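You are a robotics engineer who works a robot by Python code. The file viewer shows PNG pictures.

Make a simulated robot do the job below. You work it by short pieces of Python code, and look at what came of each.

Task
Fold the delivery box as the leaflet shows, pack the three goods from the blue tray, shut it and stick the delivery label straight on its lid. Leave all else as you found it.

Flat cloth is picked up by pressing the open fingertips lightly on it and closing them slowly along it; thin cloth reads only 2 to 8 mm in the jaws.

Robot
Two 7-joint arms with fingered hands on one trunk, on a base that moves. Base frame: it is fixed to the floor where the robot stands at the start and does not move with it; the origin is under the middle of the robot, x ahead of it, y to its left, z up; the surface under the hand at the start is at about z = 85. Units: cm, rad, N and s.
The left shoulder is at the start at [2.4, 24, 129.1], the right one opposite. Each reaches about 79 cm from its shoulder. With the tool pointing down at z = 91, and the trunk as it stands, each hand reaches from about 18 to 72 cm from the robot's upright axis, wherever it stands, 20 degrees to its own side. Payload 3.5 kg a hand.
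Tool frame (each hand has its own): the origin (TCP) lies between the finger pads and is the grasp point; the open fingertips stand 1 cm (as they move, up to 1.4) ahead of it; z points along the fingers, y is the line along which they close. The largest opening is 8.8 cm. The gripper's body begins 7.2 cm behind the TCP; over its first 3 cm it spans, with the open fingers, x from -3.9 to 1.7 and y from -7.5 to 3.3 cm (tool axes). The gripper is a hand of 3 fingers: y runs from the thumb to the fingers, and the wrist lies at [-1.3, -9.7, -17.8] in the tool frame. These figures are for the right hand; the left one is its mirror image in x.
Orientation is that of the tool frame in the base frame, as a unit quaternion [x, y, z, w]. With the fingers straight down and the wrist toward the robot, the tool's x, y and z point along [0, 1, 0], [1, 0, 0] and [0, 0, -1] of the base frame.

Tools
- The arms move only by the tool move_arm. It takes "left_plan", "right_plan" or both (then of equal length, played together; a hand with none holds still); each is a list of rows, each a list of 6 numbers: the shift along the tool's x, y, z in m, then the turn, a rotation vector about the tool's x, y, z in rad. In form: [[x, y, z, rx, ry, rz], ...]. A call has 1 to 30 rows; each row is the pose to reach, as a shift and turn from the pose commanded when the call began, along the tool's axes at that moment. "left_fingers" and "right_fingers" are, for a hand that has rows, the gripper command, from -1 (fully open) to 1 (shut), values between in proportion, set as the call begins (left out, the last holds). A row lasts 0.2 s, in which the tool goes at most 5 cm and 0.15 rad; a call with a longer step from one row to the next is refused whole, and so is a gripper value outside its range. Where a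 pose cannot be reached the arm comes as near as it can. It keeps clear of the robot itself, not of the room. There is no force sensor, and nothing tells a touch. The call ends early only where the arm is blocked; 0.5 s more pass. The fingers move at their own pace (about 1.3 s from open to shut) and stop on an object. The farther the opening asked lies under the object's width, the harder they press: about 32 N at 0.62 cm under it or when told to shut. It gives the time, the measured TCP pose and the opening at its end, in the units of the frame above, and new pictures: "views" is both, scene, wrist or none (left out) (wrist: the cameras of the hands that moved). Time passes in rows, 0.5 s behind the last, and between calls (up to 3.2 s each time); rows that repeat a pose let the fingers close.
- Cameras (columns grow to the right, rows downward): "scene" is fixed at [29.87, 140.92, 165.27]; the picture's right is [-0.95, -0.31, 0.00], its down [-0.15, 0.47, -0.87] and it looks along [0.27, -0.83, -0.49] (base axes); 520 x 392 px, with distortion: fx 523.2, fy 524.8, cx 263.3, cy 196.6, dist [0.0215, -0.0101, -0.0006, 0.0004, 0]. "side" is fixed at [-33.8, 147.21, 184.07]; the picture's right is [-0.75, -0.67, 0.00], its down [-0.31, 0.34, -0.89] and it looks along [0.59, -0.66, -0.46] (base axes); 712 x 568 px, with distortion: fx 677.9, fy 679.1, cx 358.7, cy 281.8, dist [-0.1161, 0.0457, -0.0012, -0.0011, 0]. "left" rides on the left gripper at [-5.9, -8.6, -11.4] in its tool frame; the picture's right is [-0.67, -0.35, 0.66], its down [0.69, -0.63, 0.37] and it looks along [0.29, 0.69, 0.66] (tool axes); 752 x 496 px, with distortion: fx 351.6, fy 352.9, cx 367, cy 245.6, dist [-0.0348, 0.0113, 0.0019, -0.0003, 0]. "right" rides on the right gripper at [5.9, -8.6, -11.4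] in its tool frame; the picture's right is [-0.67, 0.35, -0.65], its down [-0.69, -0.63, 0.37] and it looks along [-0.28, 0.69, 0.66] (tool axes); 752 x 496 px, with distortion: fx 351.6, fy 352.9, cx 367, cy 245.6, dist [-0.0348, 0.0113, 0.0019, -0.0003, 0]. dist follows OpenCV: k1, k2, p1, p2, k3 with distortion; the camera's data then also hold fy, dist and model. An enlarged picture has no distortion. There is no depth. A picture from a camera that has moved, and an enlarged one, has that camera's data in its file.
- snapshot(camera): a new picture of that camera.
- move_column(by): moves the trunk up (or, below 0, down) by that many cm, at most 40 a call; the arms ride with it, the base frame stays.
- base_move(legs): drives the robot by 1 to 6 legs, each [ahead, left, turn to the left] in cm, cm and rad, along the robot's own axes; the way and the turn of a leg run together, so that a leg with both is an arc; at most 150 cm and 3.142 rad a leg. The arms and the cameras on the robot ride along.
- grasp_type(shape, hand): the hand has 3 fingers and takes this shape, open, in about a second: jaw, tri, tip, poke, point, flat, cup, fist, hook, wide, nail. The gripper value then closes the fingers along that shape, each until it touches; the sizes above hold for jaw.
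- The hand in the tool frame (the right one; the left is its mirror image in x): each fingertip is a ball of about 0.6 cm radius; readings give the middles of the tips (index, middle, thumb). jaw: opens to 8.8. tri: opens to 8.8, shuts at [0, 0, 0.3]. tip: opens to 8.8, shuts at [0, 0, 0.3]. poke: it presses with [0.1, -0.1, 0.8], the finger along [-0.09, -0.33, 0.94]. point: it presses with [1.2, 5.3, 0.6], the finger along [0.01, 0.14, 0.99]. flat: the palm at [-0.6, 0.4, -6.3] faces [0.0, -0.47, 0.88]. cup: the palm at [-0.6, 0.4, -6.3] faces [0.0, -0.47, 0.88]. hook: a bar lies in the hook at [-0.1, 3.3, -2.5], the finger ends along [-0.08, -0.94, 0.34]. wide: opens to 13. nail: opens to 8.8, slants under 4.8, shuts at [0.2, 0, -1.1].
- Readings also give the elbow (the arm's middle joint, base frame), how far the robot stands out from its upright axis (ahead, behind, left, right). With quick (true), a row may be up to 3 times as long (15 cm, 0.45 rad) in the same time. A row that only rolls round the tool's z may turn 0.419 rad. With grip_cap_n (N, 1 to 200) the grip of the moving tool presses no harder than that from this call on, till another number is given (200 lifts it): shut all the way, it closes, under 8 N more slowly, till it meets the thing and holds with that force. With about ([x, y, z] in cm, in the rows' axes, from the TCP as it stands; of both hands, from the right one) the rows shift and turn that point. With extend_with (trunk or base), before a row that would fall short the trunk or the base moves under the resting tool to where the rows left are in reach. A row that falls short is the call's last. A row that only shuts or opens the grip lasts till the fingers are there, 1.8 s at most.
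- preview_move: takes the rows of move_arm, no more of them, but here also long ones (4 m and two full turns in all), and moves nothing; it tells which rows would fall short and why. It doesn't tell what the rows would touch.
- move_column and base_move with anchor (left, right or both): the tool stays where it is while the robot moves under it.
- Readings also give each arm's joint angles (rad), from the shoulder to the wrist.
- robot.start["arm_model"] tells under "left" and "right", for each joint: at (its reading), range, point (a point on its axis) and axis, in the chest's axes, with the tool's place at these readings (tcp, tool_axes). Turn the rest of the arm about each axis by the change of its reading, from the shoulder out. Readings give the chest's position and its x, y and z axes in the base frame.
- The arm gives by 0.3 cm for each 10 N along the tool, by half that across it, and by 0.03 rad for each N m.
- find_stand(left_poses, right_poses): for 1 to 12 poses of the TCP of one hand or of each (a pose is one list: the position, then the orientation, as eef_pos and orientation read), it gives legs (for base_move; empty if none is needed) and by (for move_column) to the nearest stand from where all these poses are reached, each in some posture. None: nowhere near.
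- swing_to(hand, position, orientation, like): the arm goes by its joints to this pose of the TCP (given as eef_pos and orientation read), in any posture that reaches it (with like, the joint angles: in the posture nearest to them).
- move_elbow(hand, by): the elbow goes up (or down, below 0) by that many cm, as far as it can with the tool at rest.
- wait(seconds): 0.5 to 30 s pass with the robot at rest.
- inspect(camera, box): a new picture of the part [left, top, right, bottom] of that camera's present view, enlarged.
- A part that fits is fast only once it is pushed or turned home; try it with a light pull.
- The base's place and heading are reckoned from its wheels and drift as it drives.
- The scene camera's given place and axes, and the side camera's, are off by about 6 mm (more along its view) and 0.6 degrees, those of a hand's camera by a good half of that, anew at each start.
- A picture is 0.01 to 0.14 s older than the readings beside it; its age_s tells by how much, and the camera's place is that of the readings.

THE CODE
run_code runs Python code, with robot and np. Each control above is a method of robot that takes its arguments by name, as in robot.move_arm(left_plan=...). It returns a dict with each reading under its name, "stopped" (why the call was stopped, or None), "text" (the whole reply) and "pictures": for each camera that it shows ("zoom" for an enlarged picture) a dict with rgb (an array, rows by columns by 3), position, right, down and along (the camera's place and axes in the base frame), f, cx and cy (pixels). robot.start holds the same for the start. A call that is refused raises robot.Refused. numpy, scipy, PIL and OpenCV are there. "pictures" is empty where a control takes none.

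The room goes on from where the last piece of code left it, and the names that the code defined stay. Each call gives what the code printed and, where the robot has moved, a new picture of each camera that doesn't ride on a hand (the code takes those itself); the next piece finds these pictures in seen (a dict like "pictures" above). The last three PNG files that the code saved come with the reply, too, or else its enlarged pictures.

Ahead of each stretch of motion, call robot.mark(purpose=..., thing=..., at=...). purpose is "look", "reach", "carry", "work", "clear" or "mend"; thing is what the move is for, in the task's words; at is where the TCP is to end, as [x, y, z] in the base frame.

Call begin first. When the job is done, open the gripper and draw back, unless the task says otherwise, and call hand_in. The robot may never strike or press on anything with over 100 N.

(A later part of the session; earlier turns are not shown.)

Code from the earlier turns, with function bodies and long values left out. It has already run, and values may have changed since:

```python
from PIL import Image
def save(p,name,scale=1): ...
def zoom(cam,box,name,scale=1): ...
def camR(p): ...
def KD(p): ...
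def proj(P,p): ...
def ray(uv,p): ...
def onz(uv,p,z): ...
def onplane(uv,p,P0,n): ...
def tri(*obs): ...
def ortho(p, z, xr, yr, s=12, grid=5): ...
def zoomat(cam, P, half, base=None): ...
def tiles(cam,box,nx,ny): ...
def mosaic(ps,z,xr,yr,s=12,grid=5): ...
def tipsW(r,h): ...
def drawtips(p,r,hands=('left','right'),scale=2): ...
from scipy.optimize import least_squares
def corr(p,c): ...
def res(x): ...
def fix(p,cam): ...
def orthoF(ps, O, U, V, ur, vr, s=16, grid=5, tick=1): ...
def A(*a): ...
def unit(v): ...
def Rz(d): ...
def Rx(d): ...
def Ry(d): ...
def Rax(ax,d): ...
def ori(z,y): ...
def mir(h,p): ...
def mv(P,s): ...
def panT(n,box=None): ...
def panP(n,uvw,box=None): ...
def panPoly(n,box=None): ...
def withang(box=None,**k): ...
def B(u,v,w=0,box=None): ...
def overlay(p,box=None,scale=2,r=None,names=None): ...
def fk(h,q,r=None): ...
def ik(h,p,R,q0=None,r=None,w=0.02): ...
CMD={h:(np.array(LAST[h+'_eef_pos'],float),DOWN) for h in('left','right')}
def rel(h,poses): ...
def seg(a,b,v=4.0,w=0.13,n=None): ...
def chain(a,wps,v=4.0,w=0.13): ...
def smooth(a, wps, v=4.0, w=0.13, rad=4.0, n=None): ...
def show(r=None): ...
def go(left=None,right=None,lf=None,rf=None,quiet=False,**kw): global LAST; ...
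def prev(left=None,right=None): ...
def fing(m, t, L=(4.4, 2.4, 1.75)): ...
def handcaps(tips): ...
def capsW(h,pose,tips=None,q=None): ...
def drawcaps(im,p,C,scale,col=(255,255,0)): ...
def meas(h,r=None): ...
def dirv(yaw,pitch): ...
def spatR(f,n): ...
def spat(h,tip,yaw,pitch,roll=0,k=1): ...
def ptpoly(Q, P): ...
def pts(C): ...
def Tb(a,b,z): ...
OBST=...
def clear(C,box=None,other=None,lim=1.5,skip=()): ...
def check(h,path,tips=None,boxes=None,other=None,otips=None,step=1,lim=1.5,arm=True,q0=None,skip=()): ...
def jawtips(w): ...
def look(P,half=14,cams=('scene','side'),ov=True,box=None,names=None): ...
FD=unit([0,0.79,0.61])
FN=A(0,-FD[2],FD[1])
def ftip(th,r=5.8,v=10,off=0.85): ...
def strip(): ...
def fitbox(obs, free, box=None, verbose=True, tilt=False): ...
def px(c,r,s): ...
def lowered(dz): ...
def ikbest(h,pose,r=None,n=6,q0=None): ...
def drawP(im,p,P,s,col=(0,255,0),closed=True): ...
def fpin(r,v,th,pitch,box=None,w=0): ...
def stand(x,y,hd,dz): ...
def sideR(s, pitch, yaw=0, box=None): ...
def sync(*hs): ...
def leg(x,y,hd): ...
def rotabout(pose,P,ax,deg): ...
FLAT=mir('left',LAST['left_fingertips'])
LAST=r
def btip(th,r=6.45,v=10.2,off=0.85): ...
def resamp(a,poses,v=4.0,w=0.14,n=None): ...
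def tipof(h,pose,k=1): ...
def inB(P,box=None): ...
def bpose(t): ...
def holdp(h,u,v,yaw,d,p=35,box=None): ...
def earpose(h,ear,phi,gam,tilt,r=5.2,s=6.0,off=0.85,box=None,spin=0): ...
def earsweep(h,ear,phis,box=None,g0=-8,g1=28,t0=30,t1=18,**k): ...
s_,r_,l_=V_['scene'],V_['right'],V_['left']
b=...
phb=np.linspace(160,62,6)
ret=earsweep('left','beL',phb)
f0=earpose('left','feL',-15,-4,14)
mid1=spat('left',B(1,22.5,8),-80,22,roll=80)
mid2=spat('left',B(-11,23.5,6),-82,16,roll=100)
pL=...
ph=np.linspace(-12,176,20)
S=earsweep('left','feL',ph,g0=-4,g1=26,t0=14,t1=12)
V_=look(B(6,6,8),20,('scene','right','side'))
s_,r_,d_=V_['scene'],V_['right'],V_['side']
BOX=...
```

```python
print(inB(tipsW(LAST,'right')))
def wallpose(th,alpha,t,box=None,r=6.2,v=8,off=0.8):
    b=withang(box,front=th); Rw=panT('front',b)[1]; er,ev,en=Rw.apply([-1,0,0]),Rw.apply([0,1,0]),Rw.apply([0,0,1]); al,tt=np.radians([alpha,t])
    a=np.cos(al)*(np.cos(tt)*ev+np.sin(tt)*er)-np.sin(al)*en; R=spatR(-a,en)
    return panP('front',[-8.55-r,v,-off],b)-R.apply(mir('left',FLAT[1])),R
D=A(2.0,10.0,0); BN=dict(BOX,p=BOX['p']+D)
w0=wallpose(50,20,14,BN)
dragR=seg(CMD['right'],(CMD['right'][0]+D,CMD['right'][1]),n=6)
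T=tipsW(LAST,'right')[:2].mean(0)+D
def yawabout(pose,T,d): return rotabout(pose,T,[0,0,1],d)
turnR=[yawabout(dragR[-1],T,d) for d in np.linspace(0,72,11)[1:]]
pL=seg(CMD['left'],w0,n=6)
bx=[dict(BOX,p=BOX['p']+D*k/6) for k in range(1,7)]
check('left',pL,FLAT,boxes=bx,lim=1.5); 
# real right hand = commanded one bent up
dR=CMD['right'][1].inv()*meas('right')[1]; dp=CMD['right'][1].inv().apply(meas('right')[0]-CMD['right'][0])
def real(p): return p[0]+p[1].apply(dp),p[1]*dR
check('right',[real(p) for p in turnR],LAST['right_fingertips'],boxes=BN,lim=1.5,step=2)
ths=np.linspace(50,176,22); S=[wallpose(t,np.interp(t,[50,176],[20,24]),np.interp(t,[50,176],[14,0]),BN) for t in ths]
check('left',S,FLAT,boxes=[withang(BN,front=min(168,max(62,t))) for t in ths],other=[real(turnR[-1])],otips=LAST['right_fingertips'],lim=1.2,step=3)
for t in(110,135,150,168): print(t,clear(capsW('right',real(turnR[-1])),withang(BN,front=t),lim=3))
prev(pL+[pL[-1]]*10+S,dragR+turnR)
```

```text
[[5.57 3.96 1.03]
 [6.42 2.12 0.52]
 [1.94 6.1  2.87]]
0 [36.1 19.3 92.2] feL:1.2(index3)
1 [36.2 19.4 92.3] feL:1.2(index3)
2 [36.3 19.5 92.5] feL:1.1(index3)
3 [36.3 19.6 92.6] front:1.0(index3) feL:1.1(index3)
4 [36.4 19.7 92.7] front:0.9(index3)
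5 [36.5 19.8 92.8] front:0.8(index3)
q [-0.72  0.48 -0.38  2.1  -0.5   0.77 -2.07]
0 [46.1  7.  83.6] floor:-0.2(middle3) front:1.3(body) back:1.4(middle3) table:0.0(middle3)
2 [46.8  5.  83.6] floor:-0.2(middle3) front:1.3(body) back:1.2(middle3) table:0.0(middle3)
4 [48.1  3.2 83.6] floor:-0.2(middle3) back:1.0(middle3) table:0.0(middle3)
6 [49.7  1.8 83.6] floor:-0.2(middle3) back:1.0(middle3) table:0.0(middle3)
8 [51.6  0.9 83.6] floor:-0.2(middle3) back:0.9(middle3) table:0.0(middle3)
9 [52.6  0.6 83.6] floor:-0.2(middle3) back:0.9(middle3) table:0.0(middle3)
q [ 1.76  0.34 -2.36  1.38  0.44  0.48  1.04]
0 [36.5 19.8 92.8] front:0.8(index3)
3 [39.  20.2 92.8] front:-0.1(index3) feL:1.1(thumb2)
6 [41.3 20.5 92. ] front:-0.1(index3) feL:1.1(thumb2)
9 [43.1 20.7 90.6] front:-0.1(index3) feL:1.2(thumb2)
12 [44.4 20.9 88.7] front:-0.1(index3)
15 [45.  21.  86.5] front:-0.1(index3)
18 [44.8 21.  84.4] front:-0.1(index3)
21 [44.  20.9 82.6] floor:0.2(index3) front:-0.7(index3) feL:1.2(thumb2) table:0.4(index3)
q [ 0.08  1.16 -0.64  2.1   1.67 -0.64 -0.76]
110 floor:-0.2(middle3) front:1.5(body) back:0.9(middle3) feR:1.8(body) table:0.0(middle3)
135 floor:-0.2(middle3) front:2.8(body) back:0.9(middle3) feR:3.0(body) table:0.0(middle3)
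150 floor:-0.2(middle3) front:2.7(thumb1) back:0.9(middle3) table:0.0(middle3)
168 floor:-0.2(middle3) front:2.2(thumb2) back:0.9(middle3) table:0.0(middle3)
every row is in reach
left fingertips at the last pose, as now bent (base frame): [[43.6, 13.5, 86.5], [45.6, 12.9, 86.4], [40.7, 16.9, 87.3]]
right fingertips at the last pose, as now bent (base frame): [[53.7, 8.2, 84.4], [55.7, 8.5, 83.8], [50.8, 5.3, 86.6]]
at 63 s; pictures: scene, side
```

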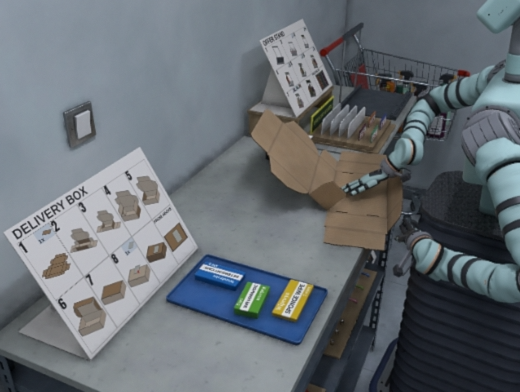

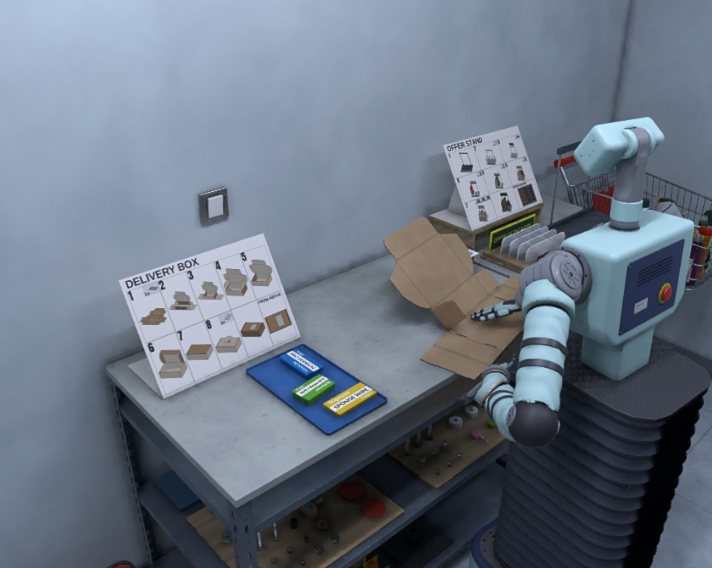

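```python
ps=look(B(0,0,3),half=32,cams=('scene','side','left'))
for nm,pl in (('pL',pL),('dragR',dragR),('turnR',turnR)):
    print(nm)
    for p,R_ in pl: print(np.round(p,1),np.round(R_.as_matrix()[:,2],2),np.round(R_.as_matrix()[:,1],2))
print(BN); print(w0)
print(OBST)
```

```text
pL
[36.1 19.3 92.2] [ 0.85 -0.41  0.32] [-0.25 -0.87 -0.43]
[36.2 19.4 92.3] [ 0.85 -0.37  0.37] [-0.2  -0.88 -0.43]
[36.3 19.5 92.5] [ 0.85 -0.33  0.42] [-0.14 -0.9  -0.42]
[36.3 19.6 92.6] [ 0.84 -0.29  0.47] [-0.09 -0.91 -0.41]
[36.4 19.7 92.7] [ 0.82 -0.25  0.51] [-0.04 -0.92 -0.39]
[36.5 19.8 92.8] [ 0.8  -0.21  0.56] [ 0.02 -0.93 -0.37]
dragR
[43.8 -0.5 82.4] [-0.04  0.11 -0.99] [ 0.99  0.1  -0.02]
[44.2  1.2 82.4] [-0.04  0.11 -0.99] [ 0.99  0.1  -0.02]
[44.5  2.9 82.4] [-0.04  0.11 -0.99] [ 0.99  0.1  -0.02]
[44.8  4.5 82.4] [-0.04  0.11 -0.99] [ 0.99  0.1  -0.02]
[45.2  6.2 82.4] [-0.04  0.11 -0.99] [ 0.99  0.1  -0.02]
[45.5  7.9 82.4] [-0.04  0.11 -0.99] [ 0.99  0.1  -0.02]
turnR
[45.7  6.8 82.4] [-0.05  0.1  -0.99] [ 0.97  0.23 -0.02]
[46.   5.7 82.4] [-0.06  0.09 -0.99] [ 0.94  0.35 -0.02]
[46.5  4.7 82.4] [-0.07  0.09 -0.99] [ 0.89  0.46 -0.02]
[47.1  3.7 82.4] [-0.08  0.08 -0.99] [ 0.82  0.57 -0.02]
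[47.8  2.8 82.4] [-0.09  0.06 -0.99] [ 0.74  0.67 -0.02]
[48.6  2.  82.4] [-0.1   0.05 -0.99] [ 0.65  0.76 -0.02]
[49.5  1.4 82.4] [-0.1   0.04 -0.99] [ 0.56  0.83 -0.02]
[50.5  0.8 82.4] [-0.11  0.03 -0.99] [ 0.45  0.89 -0.02]
[51.5  0.4 82.4] [-0.11  0.01 -0.99] [ 0.33  0.94 -0.02]
[52.6  0.1 82.4] [-0.11 -0.   -0.99] [ 0.21  0.98 -0.02]
{'p': array([48.8 ,  5.21, 85.05]), 'R': Rotation.from_matrix(array([[ 0.99, -0.11,  0.  ],
                            [ 0.11,  0.99,  0.  ],
                            [ 0.  ,  0.  ,  1.  ]])), 'ang': {'front': np.float64(62.11606435851914), 'back': np.float64(41.79557645148062), 'beL': np.float64(90.60148882255051), 'lid': np.float64(0.4475742178400116), 'beR': 0, 'tuck': 0}}
(array([36.5 , 19.81, 92.82]), Rotation.from_matrix(array([[-0.59,  0.02,  0.8 ],
                            [-0.31, -0.93, -0.21],
                            [ 0.74, -0.37,  0.56]])))
{'table': (array([75.25, 53.38, 80.93]), Rotation.from_matrix(array([[ 0.99,  0.11,  0.  ],
                            [-0.11,  0.99, -0.  ],
                            [-0.  ,  0.  ,  1.  ]])), array([31., 86.,  4.])), 'printer': (array([ 76.7 , -24.2 ,  88.43]), Rotation.from_matrix(array([[ 0.99,  0.11,  0.  ],
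                            [-0.11,  0.99, -0.  ],
                            [-0.  ,  0.  ,  1.  ]])), array([5.5, 5.6, 3.5])), 'tray': (array([63.6 , 51.6 , 85.63]), Rotation.from_matrix(array([[ 0.99,  0.11,  0.  ],
                            [-0.11,  0.99, -0.  ],
                            [-0.  ,  0.  ,  1.  ]])), array([16.6,  9.8,  0.7])), 'leaflet': (array([93.  , 58.  , 98.93]), Rotation.from_matrix(array([[ 0.99,  0.11,  0.  ],
                            [-0.11,  0.99, -0.  ],
                            [-0.  ,  0.  ,  1.  ]])), array([ 9. , 21.5, 14. ]))}
at 63 s; pictures: z1.png, z2.png, z3.png
```

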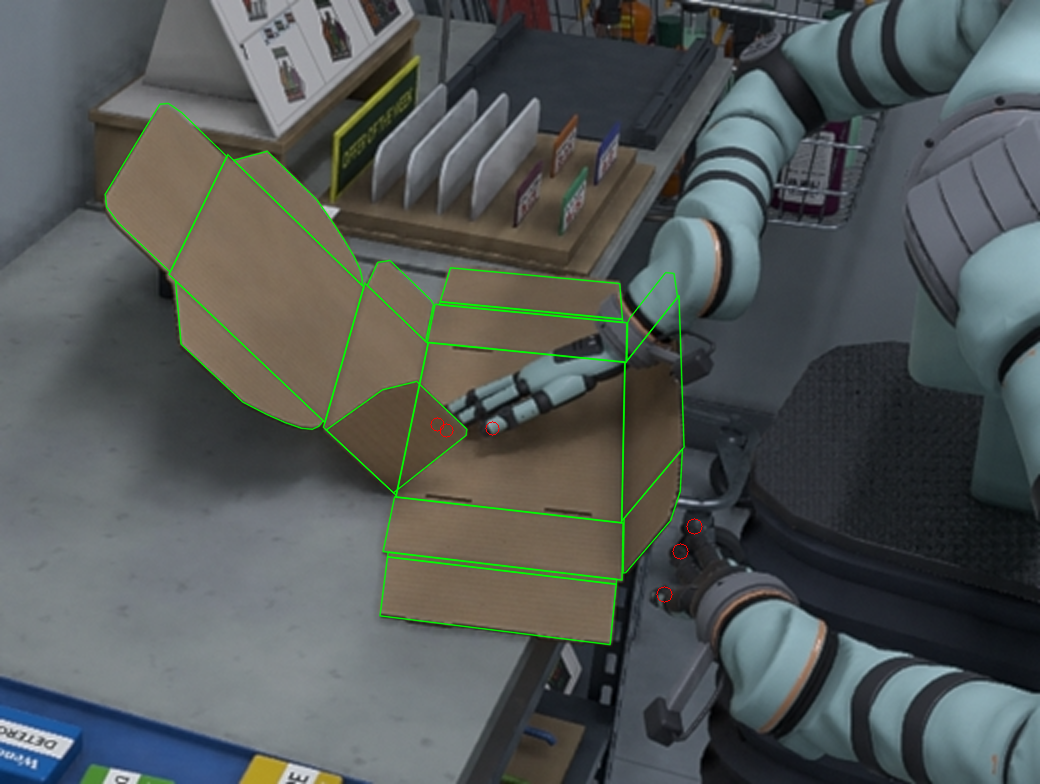

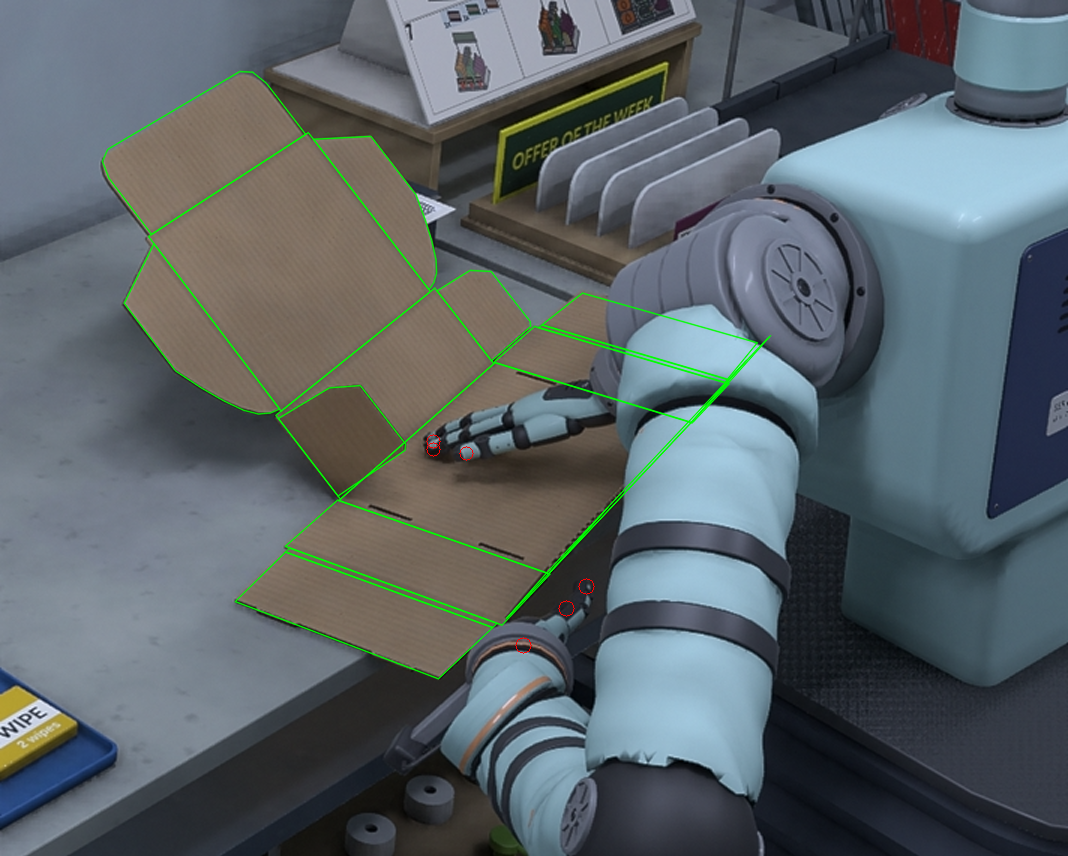

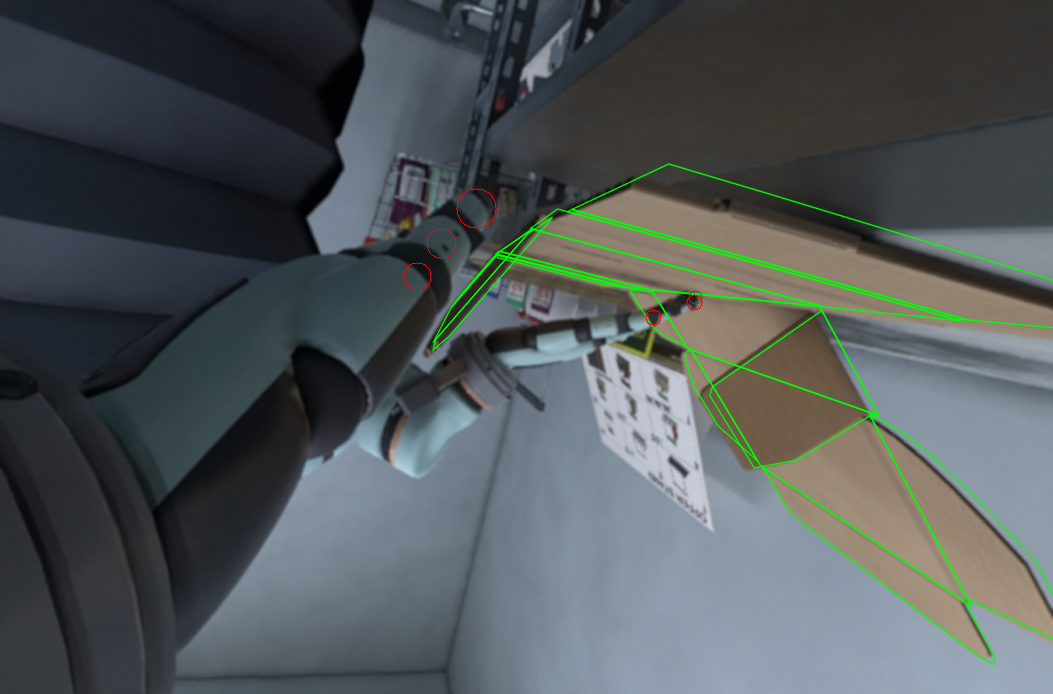

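```python
def fithold(h,pose,box,d):
    def r(x):
        p=holdp(h,x[0],x[1],x[2],d,x[3],box); return np.r_[p[0]-pose[0],10*(p[1]*pose[1].inv()).as_rotvec()]
    s=least_squares(r,[5,0,0,35]); return s.x,s.fun
x0,f0=fithold('right',dragR[-1],BN,1.9); print(x0,f0)
x1,f1=fithold('right',turnR[-1],BN,1.9); print(x1,f1)
print(FD,FN)
```

```text
[ 6.79  2.01  4.46 35.  ] [-0.  0.  0.  0. -0. -0.]
[ 7.23  3.47 76.46 35.  ] [ 0.  0.  0.  0. -0. -0.]
[0.   0.79 0.61] [ 0.   -0.61  0.79]
at 63 s; pictures: none, as the robot has not moved
```

```python
robot.mark(purpose='work',thing='delivery box',at=[float(v) for v in dragR[-1][0]])
r=go(pL,dragR)
ps=look(B(0,0,3,BN),half=32,cams=('scene','side','right'),box=BN)
```

```text
left [36.55 19.83 92.65] err [ 0.05  0.02 -0.17] rot [ 0.09 -0.2   0.18] w 0.01 elb [-0.46, 44.72, 101.23] q [-0.73  0.48 -0.37  2.1  -0.51  0.79 -2.06] 
   tips [[-1.0, 8.2, -2.16], [0.9, 8.88, -1.7], [-3.44, 4.79, -3.92]]
right [45.91  7.61 83.48] err [ 0.41 -0.27  1.07] rot [ 0.28 -4.11 -2.04] w 0.0 elb [33.3, -24.34, 104.34] q [ 1.02  0.32 -1.49  1.88  0.73 -1.68  2.13] 
   tips [[1.01, 8.21, -2.05], [-0.5, 8.98, -1.74], [3.34, 4.67, -3.85]]
t 64.9 stopped None chest [9.02, 7.01, 121.02] base [9.58, 7.03, -0.204]
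at 65 s; pictures: scene, side, z1.png, z2.png, z3.png
```

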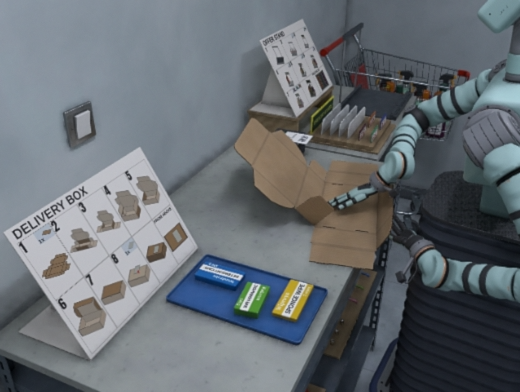

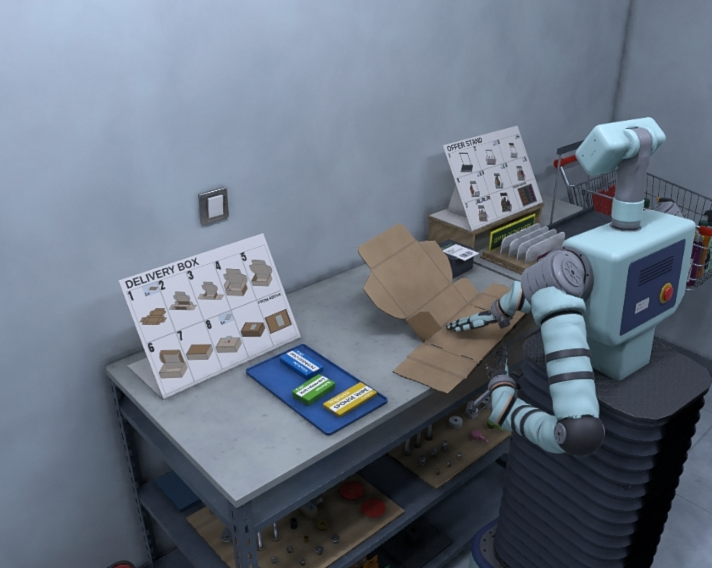

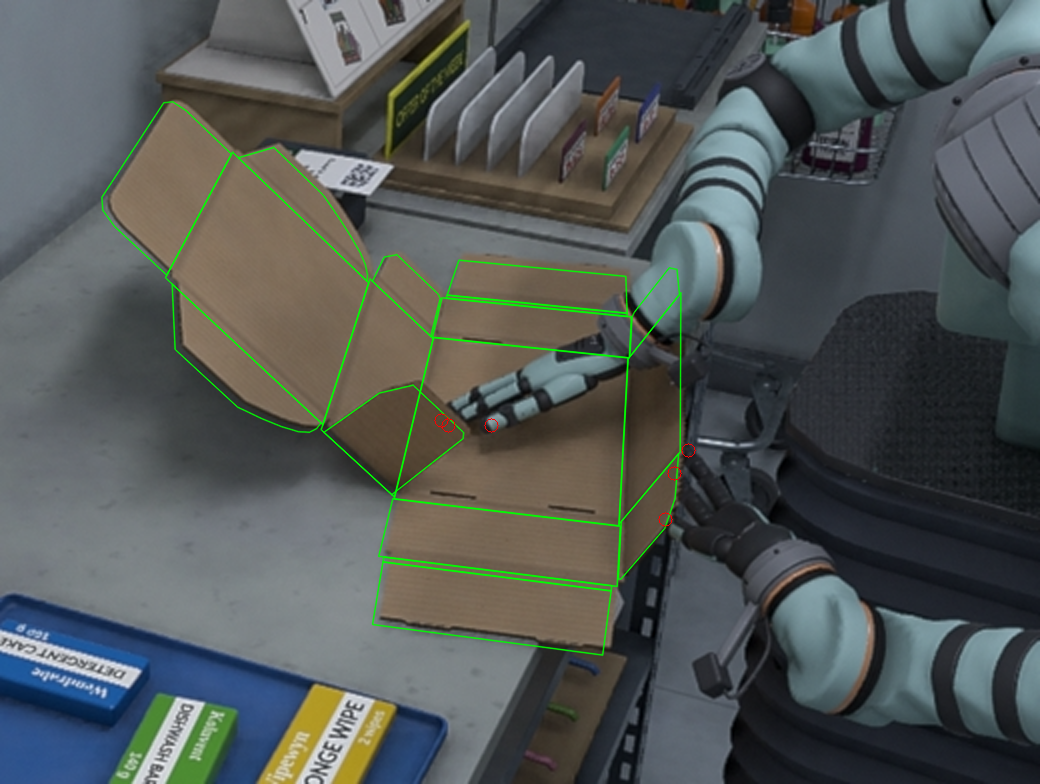

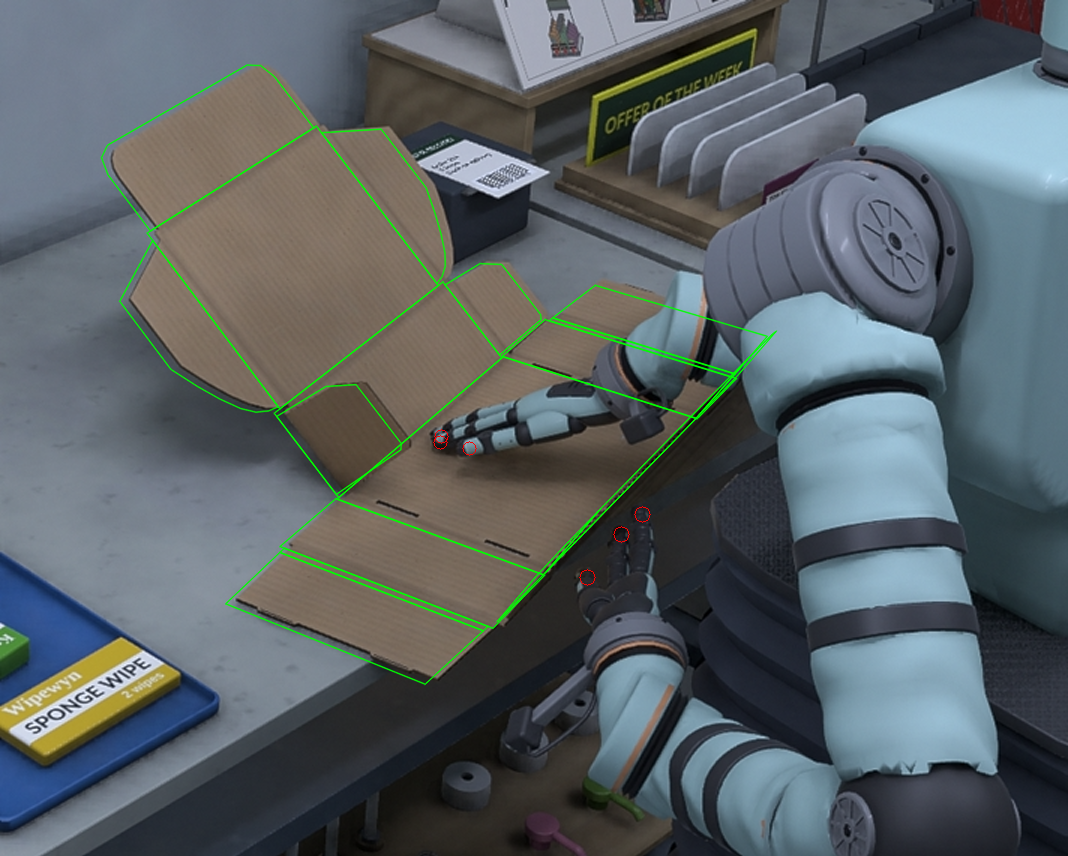

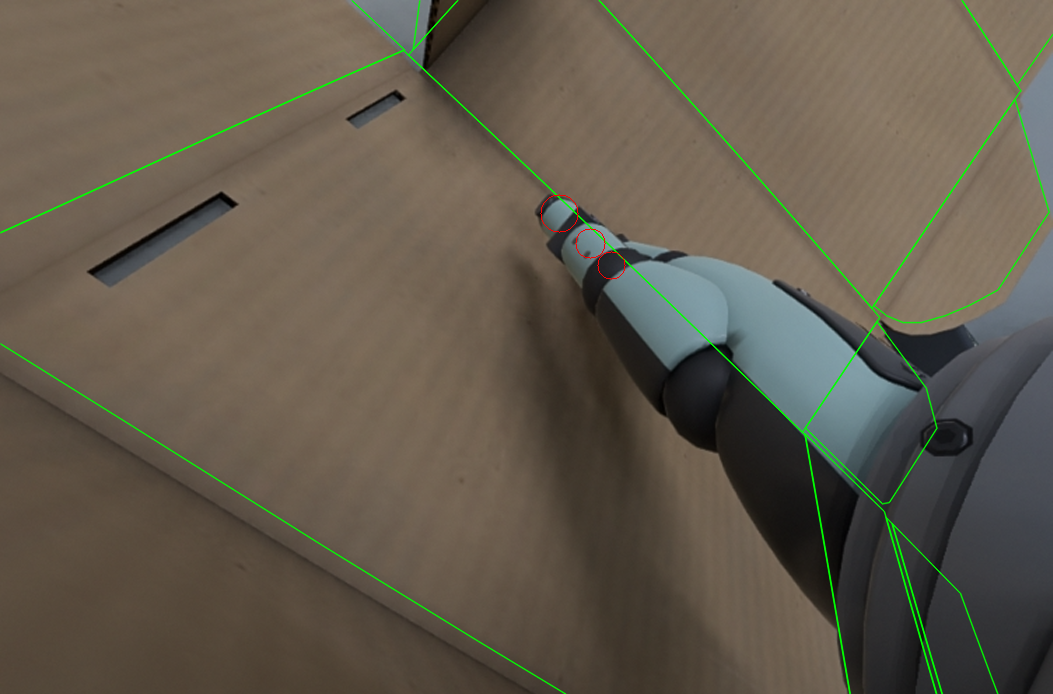

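```python
sc,sd,rc=ps['scene'],ps['side'],ps['right']
obs=[('floor',(4.54,12.9),px(453,494.5,2),sc),('floor',(-4.54,12.9),px(572,509,2),sc),('floor',(4.54,12.9),px(397.5,508,1.5),sd),('floor',(-4.54,12.9),px(507.5,548.5,1.5),sd),
('inL',(7.93,29.8),px(381,619,2),sc),('inL',(7.93,29.8),px(236,601,1.5),sd),('flL',(30,19.4),px(182,343,2),sc),('flL',(30,19.4),px(129,301,1.5),sd),('flR',(30,-19.4),px(279,144,2),sc),('flR',(30,-19.4),px(390,127,1.5),sd),
('floor',(4.54,12.9),px(376,109,1.4),rc),('floor',(-4.54,12.9),px(163,239,1.4),rc),('beL',(14.6,21.3),px(419,381,2),sc),('beL',(14.6,21.3),px(362,381,1.5),sd)]
BOX=fitbox(obs,['x','y','yaw','back','beL'],BN)
print(inB(tipsW(LAST,'right')))
print(inB(tipsW(LAST,'left')))
xh,_=fithold('right',CMD['right'],BOX,1.9); print(xh)
```

```text
p [48.44  4.32 85.05] ypr [6.28 0.   0.  ] {'front': np.float64(62.1), 'back': np.float64(41.4), 'beL': np.float64(88.5), 'lid': np.float64(0.4), 'beR': 0, 'tuck': 0} 
res [ 0.02  0.06 -0.01  0.04  0.04  0.08 -0.    0.03 -0.07 -0.09  0.08 -0.08  0.01  0.16  0.06 -0.15  0.01  0.07 -0.05  0.05  0.06 -0.06  0.11 -0.16 -0.03  0.05
  0.14  0.11]
[[5.97 3.99 0.96]
 [6.7  2.49 0.53]
 [2.43 6.26 2.83]]
[[-11.83  10.02   2.59]
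 [-12.71   8.79   4.  ]
 [-11.4   14.28   1.07]]
[ 7.24  2.85  4.47 35.  ]
at 65 s; pictures: none, as the robot has not moved
```

```python
FT=[[1.01,8.21,-2.05],[-0.87,8.9,-1.68],[3.4,4.75,-3.9]]
H=[holdp('right',7.24,2.85,4.5,0.3),holdp('right',7.0,2.85,8,-1.2)]+[holdp('right',np.interp(y,[8,70],[7.0,6.2]),np.interp(y,[8,70],[2.85,3.0]),y,-1.2) for y in np.linspace(14,70,9)]+[holdp('right',6.2,3.0,75,0),holdp('right',6.2,3.0,76,1.9)]
pR=resamp(CMD['right'],H,v=3.0,w=0.14); print(len(pR))
check('right',pR,FT,BOX,q0=np.array(LAST['right_joint angles']),lim=2.5,skip=('floor','table'))
ts=np.arange(52,177,4.)
S=[wallpose(t,np.interp(t,[50,176],[20,24]),np.interp(t,[50,176],[14,0]),BOX) for t in ts]
print(S[0][0],CMD['left'][0])
check('left',S,FT,[withang(BOX,front=min(t,170)) for t in ts],other=[pR[-1]],otips=FT,step=3,q0=np.array(LAST['left_joint angles']),lim=1.5)
```

```text
10
0 [46.3  7.5 84.9] back:1.6(middle3)
1 [46.4  6.3 84.9] back:1.7(middle3)
2 [46.6  5.1 84.9] back:1.8(middle3)
3 [46.9  4.  84.9] back:1.8(middle3)
4 [47.4  3.  84.9] back:1.9(middle3)
5 [48.1  2.  84.9] back:2.0(middle3)
6 [48.9  1.2 84.9] back:2.1(middle3)
7 [49.8  0.5 84.9] back:2.1(middle3)
8 [50.7 -0.1 84.5] back:2.0(middle3)
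9 [51.2 -1.4 82.4] back:1.9(middle2)
q [ 1.81  0.29 -2.47  1.42  0.61  0.47  0.95]
[36.43 18.97 92.86] [36.5  19.81 92.82]
0 [36.4 19.  92.9] front:0.2(middle3) feL:1.0(thumb2)
3 [38.1 19.2 92.9] front:0.2(middle3) feL:1.0(thumb2)
6 [39.7 19.4 92.5] front:0.2(middle3) feL:1.1(thumb2)
9 [41.2 19.6 91.9] front:0.2(middle3) feL:1.1(thumb2)
12 [42.4 19.8 90.9] front:0.2(middle3) feL:1.1(thumb2)
15 [43.4 19.9 89.8] front:0.2(middle3) feL:1.2(thumb2)
18 [44.1 20.  88.4] front:0.2(middle3) feL:1.2(thumb2)
21 [44.5 20.1 87. ] front:0.2(middle3) feL:1.3(thumb2)
24 [44.6 20.1 85.6] front:0.2(middle3) feL:1.3(thumb2)
27 [44.4 20.1 84.2] front:0.2(middle3) feL:1.4(thumb2)
30 [43.9 20.1 83. ] floor:1.0(index3) front:-0.0(middle3) feL:1.3(thumb2) table:1.2(index3)
31 [43.7 20.1 82.6] floor:0.6(middle3) front:-0.5(middle3) feL:1.2(thumb2) table:0.8(middle3)
q [ 0.12  1.18 -0.7   2.11  1.63 -0.58 -0.74]
at 65 s; pictures: none, as the robot has not moved
```

```python
for t in (90,110,130,150,170):
    print(t,clear(capsW('right',holdp('right',6.2,3.0,76,0.8),FT),withang(BOX,front=t),lim=4,skip=('floor','table','back')))
S=[wallpose(t,np.interp(t,[50,176],[20,24]),np.interp(t,[50,176],[14,0]),BOX) for t in np.arange(56,177,4.)]
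pS=resamp(CMD['left'],S,v=3,w=0.14); print(len(pS))
_=prev([CMD['left']]*9+pS,pR)
```

```text
90 front:2.5(body) feR:2.7(body)
110 front:1.1(body) feR:1.4(body)
130 front:2.4(body) feR:2.6(body)
150 front:1.8(thumb1)
170 front:1.4(thumb2)
16
every row is in reach
left fingertips at the last pose, as now bent (base frame): [[43.2, 12.6, 86.5], [45.2, 12.0, 86.4], [40.4, 16.0, 87.3]]
right fingertips at the last pose, as now bent (base frame): [[52.3, 6.7, 84.5], [53.9, 7.2, 84.0], [49.4, 3.9, 86.6]]
at 65 s; pictures: scene, side
```

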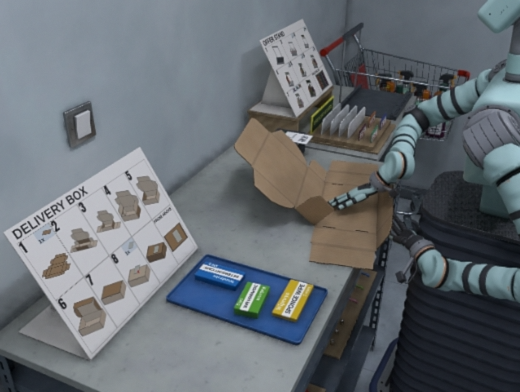

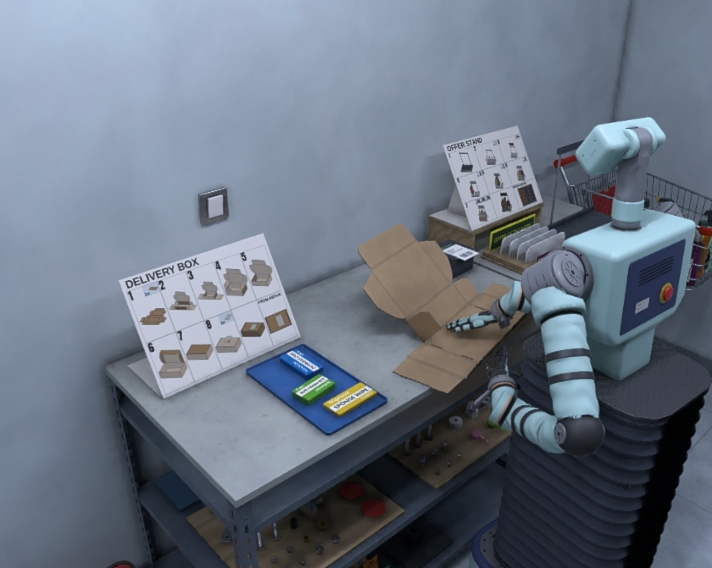

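```python
H=[holdp('right',7.24,2.85,4.5,0.3),holdp('right',7.0,2.85,8,-1.2)]+[holdp('right',np.interp(y,[8,74],[7.0,6.2]),np.interp(y,[8,74],[2.85,3.0]),y,-1.2) for y in np.linspace(14,74,9)]+[holdp('right',6.2,3.0,79,0),holdp('right',6.2,3.0,80,2.1)]
pR=resamp(CMD['right'],H,v=3.0,w=0.14); print(len(pR))
_=prev(None,pR)
robot.mark(purpose='reach',thing='delivery box floor',at=[float(v) for v in pR[-1][0]])
r=go(None,pR)
print(inB(tipsW(LAST,'right')))
ps=look(B(0,0,3),half=32,cams=('scene','side','right'))
```

```text
11
every row is in reach
right fingertips at the last pose, as now bent (base frame): [[52.4, 6.5, 84.3], [54.0, 7.0, 83.8], [49.7, 3.4, 86.4]]
left [36.7  20.1  92.69] err [ 0.2   0.29 -0.13] rot [-0.07 -0.09  0.14] w 8.05 elb [-0.29, 44.93, 101.04] q [-0.73  0.48 -0.37  2.09 -0.51  0.79 -2.06] 
   tips [[-1.0, 8.09, -2.13], [0.84, 8.94, -1.68], [-3.44, 4.79, -3.92]]
right [52.05 -1.96 83.02] err [ 0.17 -0.3   0.75] rot [ 1.74 -0.48 -0.12] w 0.0 elb [40.25, -18.48, 125.12] q [ 1.83  0.26 -2.55  1.37  0.65  0.61  0.83] 
   tips [[0.97, 8.54, -2.59], [-0.8, 9.63, -2.82], [3.34, 4.67, -3.85]]
t 67.6 stopped None chest [8.94, 7.4, 121.07] base [9.58, 7.03, -0.204]
[[ 4.44  1.79  0.65]
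 [ 6.45  2.38  0.69]
 [ 1.29 -1.37  2.15]]
at 68 s; pictures: scene, side, z1.png, z2.png, z3.png
```

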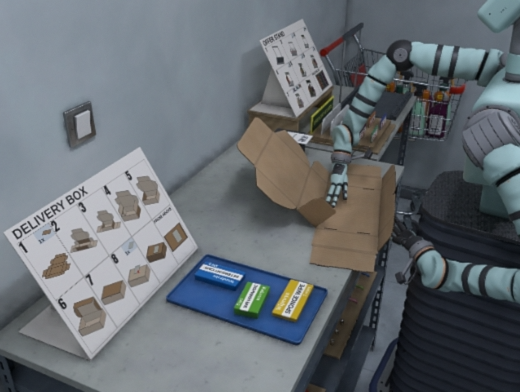

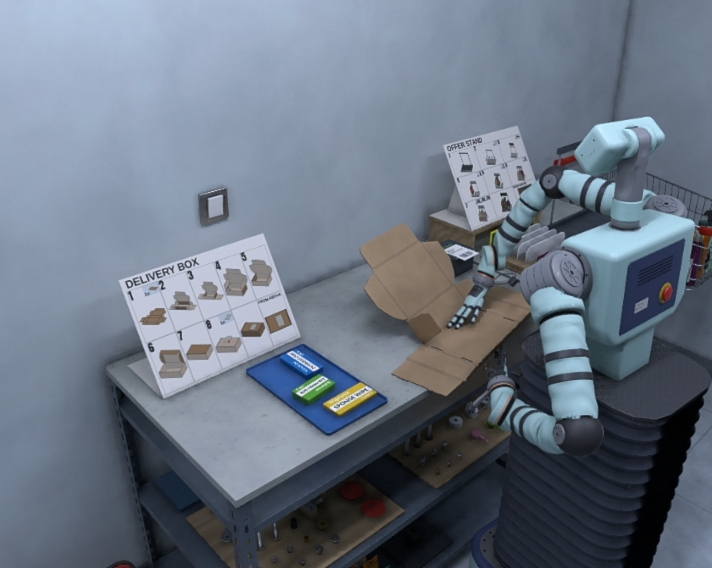

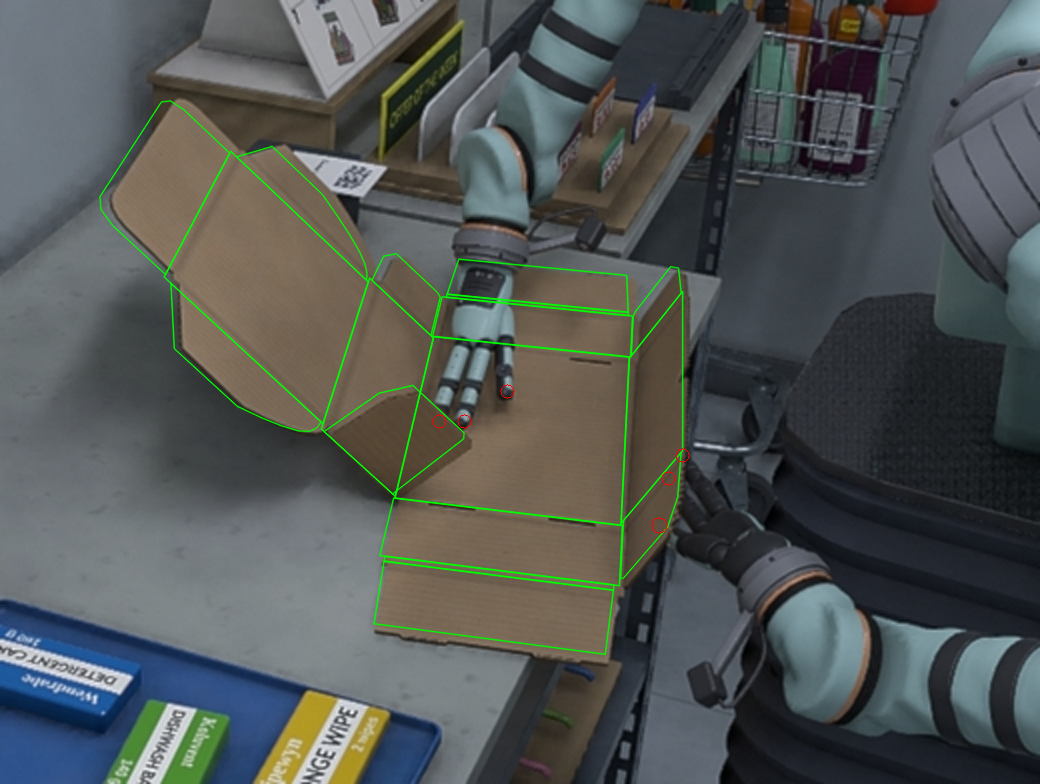

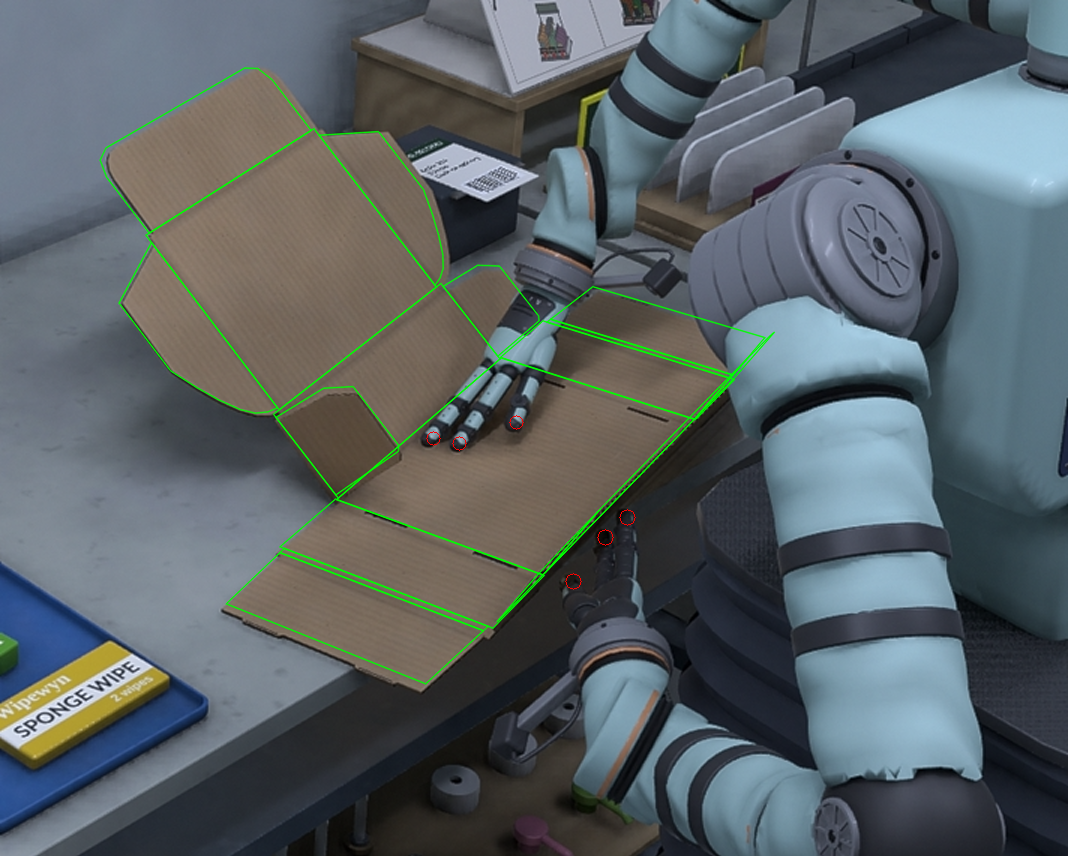

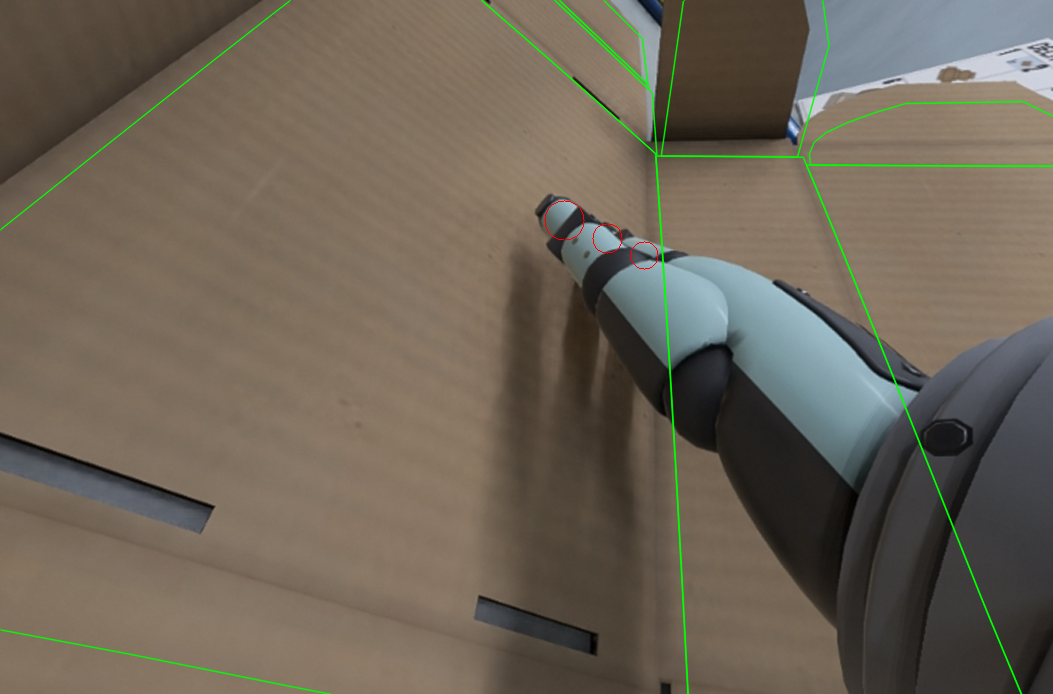

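```python
sc,sd,rc=ps['scene'],ps['side'],ps['right']
obs=[('floor',(4.54,12.9),px(452,505.5,2),sc),('floor',(-4.54,12.9),px(572,521,2),sc),('floor',(-4.54,-12.9),px(590,361,2),sc),('floor',(4.54,12.9),px(386,519,1.5),sd),('floor',(-4.54,12.9),px(495,560,1.5),sd),('floor',(-4.54,-12.9),px(647,414,1.5),sd),
('inL',(7.93,29.8),px(375,630,2),sc),('inL',(7.93,29.8),px(222,611,1.5),sd),('inL',(-7.93,29.8),px(422,690,1.5),sd),('flL',(30,19.4),px(182,345,2),sc),('flL',(30,19.4),px(123,303,1.5),sd),('flR',(30,-19.4),px(286,146,2),sc),('flR',(30,-19.4),px(389,133,1.5),sd),
('floor',(4.54,-12.9),px(537,625,1.4),rc),('beL',(14.6,21.3),px(421,388,2),sc),('beL',(14.6,21.3),px(355,389,1.5),sd)]
BOX=fitbox(obs,['x','y','yaw','back','beL'],BOX)
print(inB(tipsW(LAST,'right')));print(inB(tipsW(LAST,'left')))
for t in (90,110,130,150,170):
    print(t,clear(capsW('right',meas('right')),withang(BOX,front=t),lim=4,skip=('floor','table','back')))
S=[wallpose(t,np.interp(t,[50,176],[20,24]),np.interp(t,[50,176],[14,0]),BOX) for t in np.arange(56,177,4.)]
pS=resamp(CMD['left'],S,v=3,w=0.14); print(len(pS),S[0][0],CMD['left'][0])
_=prev(pS)
```

```text
p [47.72  5.22 85.05] ypr [5.41 0.   0.  ] {'front': np.float64(62.1), 'back': np.float64(43.1), 'beL': np.float64(91.6), 'lid': np.float64(0.4), 'beR': 0, 'tuck': 0} 
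res [-0.01  0.09  0.01  0.09  0.09  0.04 -0.02  0.06 -0.02  0.06  0.09  0.11 -0.05  0.06 -0.05 -0.08 -0.15  0.16  0.    0.2  -0.06  0.01 -0.06 -0.08 -0.05 -0.05
  0.11  0.46  0.03  0.09  0.23  0.2 ]
[[ 5.05  0.89  0.65]
 [ 7.05  1.52  0.69]
 [ 1.95 -2.31  2.15]]
[[-11.15   9.21   2.71]
 [-12.     7.83   4.01]
 [-10.81  13.38   1.12]]
90 
110 front:2.5(body) feR:2.4(body)
130 front:2.6(body) feR:2.5(body)
150 front:3.1(thumb1)
170 front:2.1(thumb2)
16 [36.49 20.12 92.91] [36.5  19.81 92.82]
every row is in reach
left fingertips at the last pose, as now bent (base frame): [[42.6, 13.7, 86.4], [44.6, 13.0, 86.3], [39.8, 17.1, 87.3]]
at 68 s; pictures: scene, side
```

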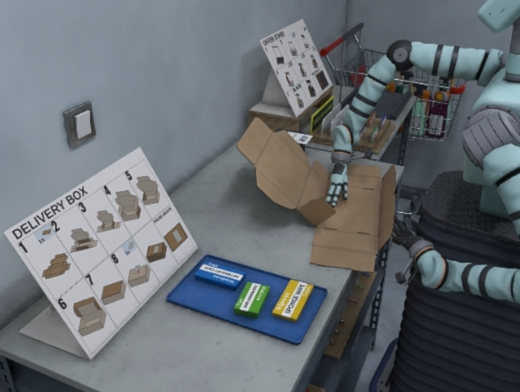

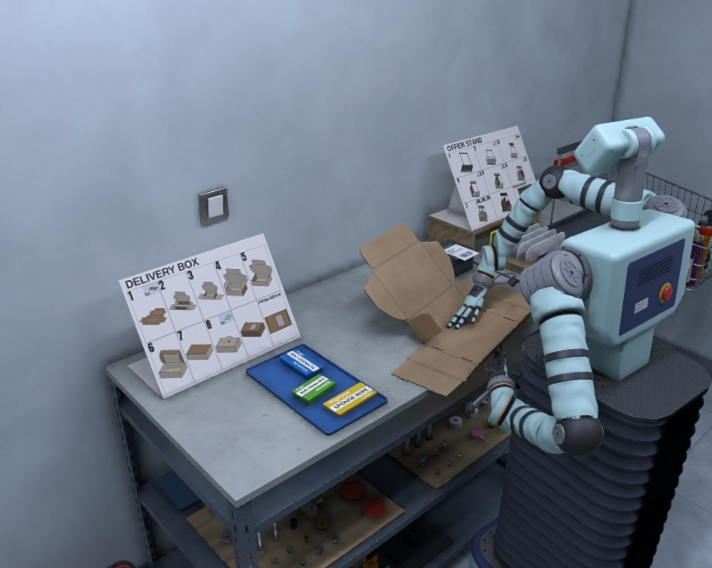

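```python
def wp(t,box): return wallpose(t,np.interp(t,[50,176],[20,24]),np.interp(t,[50,176],[14,0]),box,v=np.interp(t,[56,66],[8,3.0]))
S=[wp(t,BOX) for t in np.arange(56,179,2.)]
pS=resamp(CMD['left'],S,v=3,w=0.14); print(len(pS))
check('left',S[::10]+[S[-1]],FT,withang(BOX,front=170),other=[meas('right')],q0=np.array(LAST['left_joint angles']),skip=('front','feL'))
r=prev(pS)
if 'every row' in r['text']:
    robot.mark(purpose='work',thing='front wall of the delivery box',at=[float(v) for v in pS[-1][0]])
    r=go(pS)
    print(inB(tipsW(LAST,'right')));print(inB(tipsW(LAST,'left')))
    ps=look(B(0,0,3),half=26,cams=('scene','side','right'),box=withang(BOX,front=168))
```

```text
17
0 [36.5 20.1 92.9] 
1 [39.7 15.5 92.5] 
2 [42.  15.8 91.3] 
3 [43.7 16.  89.3] 
4 [44.5 16.1 87. ] 
5 [44.5 16.1 84.7] 
6 [43.7 16.1 82.6] floor:0.6(middle3) table:0.8(middle3)
7 [43.6 16.  82.4] floor:0.4(middle3) table:0.6(middle3)
q [ 0.1   0.94 -0.59  2.09  1.51 -0.85 -0.54]
every row is in reach
left fingertips at the last pose, as now bent (base frame): [[43.1, 8.7, 86.3], [45.1, 8.0, 86.0], [40.4, 12.1, 87.2]]
left [43.1 16.2 83.7] err [-0.47  0.15  1.31] rot [-2.88 -1.73 -1.69] w 0.01 elb [27.56, 53.59, 104.3] q [ 0.14  1.05 -0.66  2.13  1.59 -0.71 -0.64] 
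   tips [[-1.25, 8.37, -2.48], [0.22, 9.77, -3.01], [-3.44, 4.79, -3.92]]
right [52.   -1.59 83.5 ] err [0.12 0.07 1.23] rot [ 3.02 -1.51 -0.53] w 8.05 elb [40.54, -18.95, 125.0] q [ 1.83  0.29 -2.52  1.39  0.66  0.6   0.8 ] 
   tips [[0.93, 7.87, -1.99], [-0.93, 9.17, -1.86], [3.34, 4.67, -3.85]]
t 71.5 stopped None chest [8.64, 7.42, 120.9] base [9.57, 7.04, -0.204]
[[ 4.86  0.57  0.71]
 [ 6.97  1.37  0.45]
 [ 1.89 -2.02  2.7 ]]
[[-5.29  4.11  3.34]
 [-3.91  2.88  4.34]
 [-7.4   8.01  3.56]]
at 72 s; pictures: scene, side, z1.png, z2.png, z3.png
```

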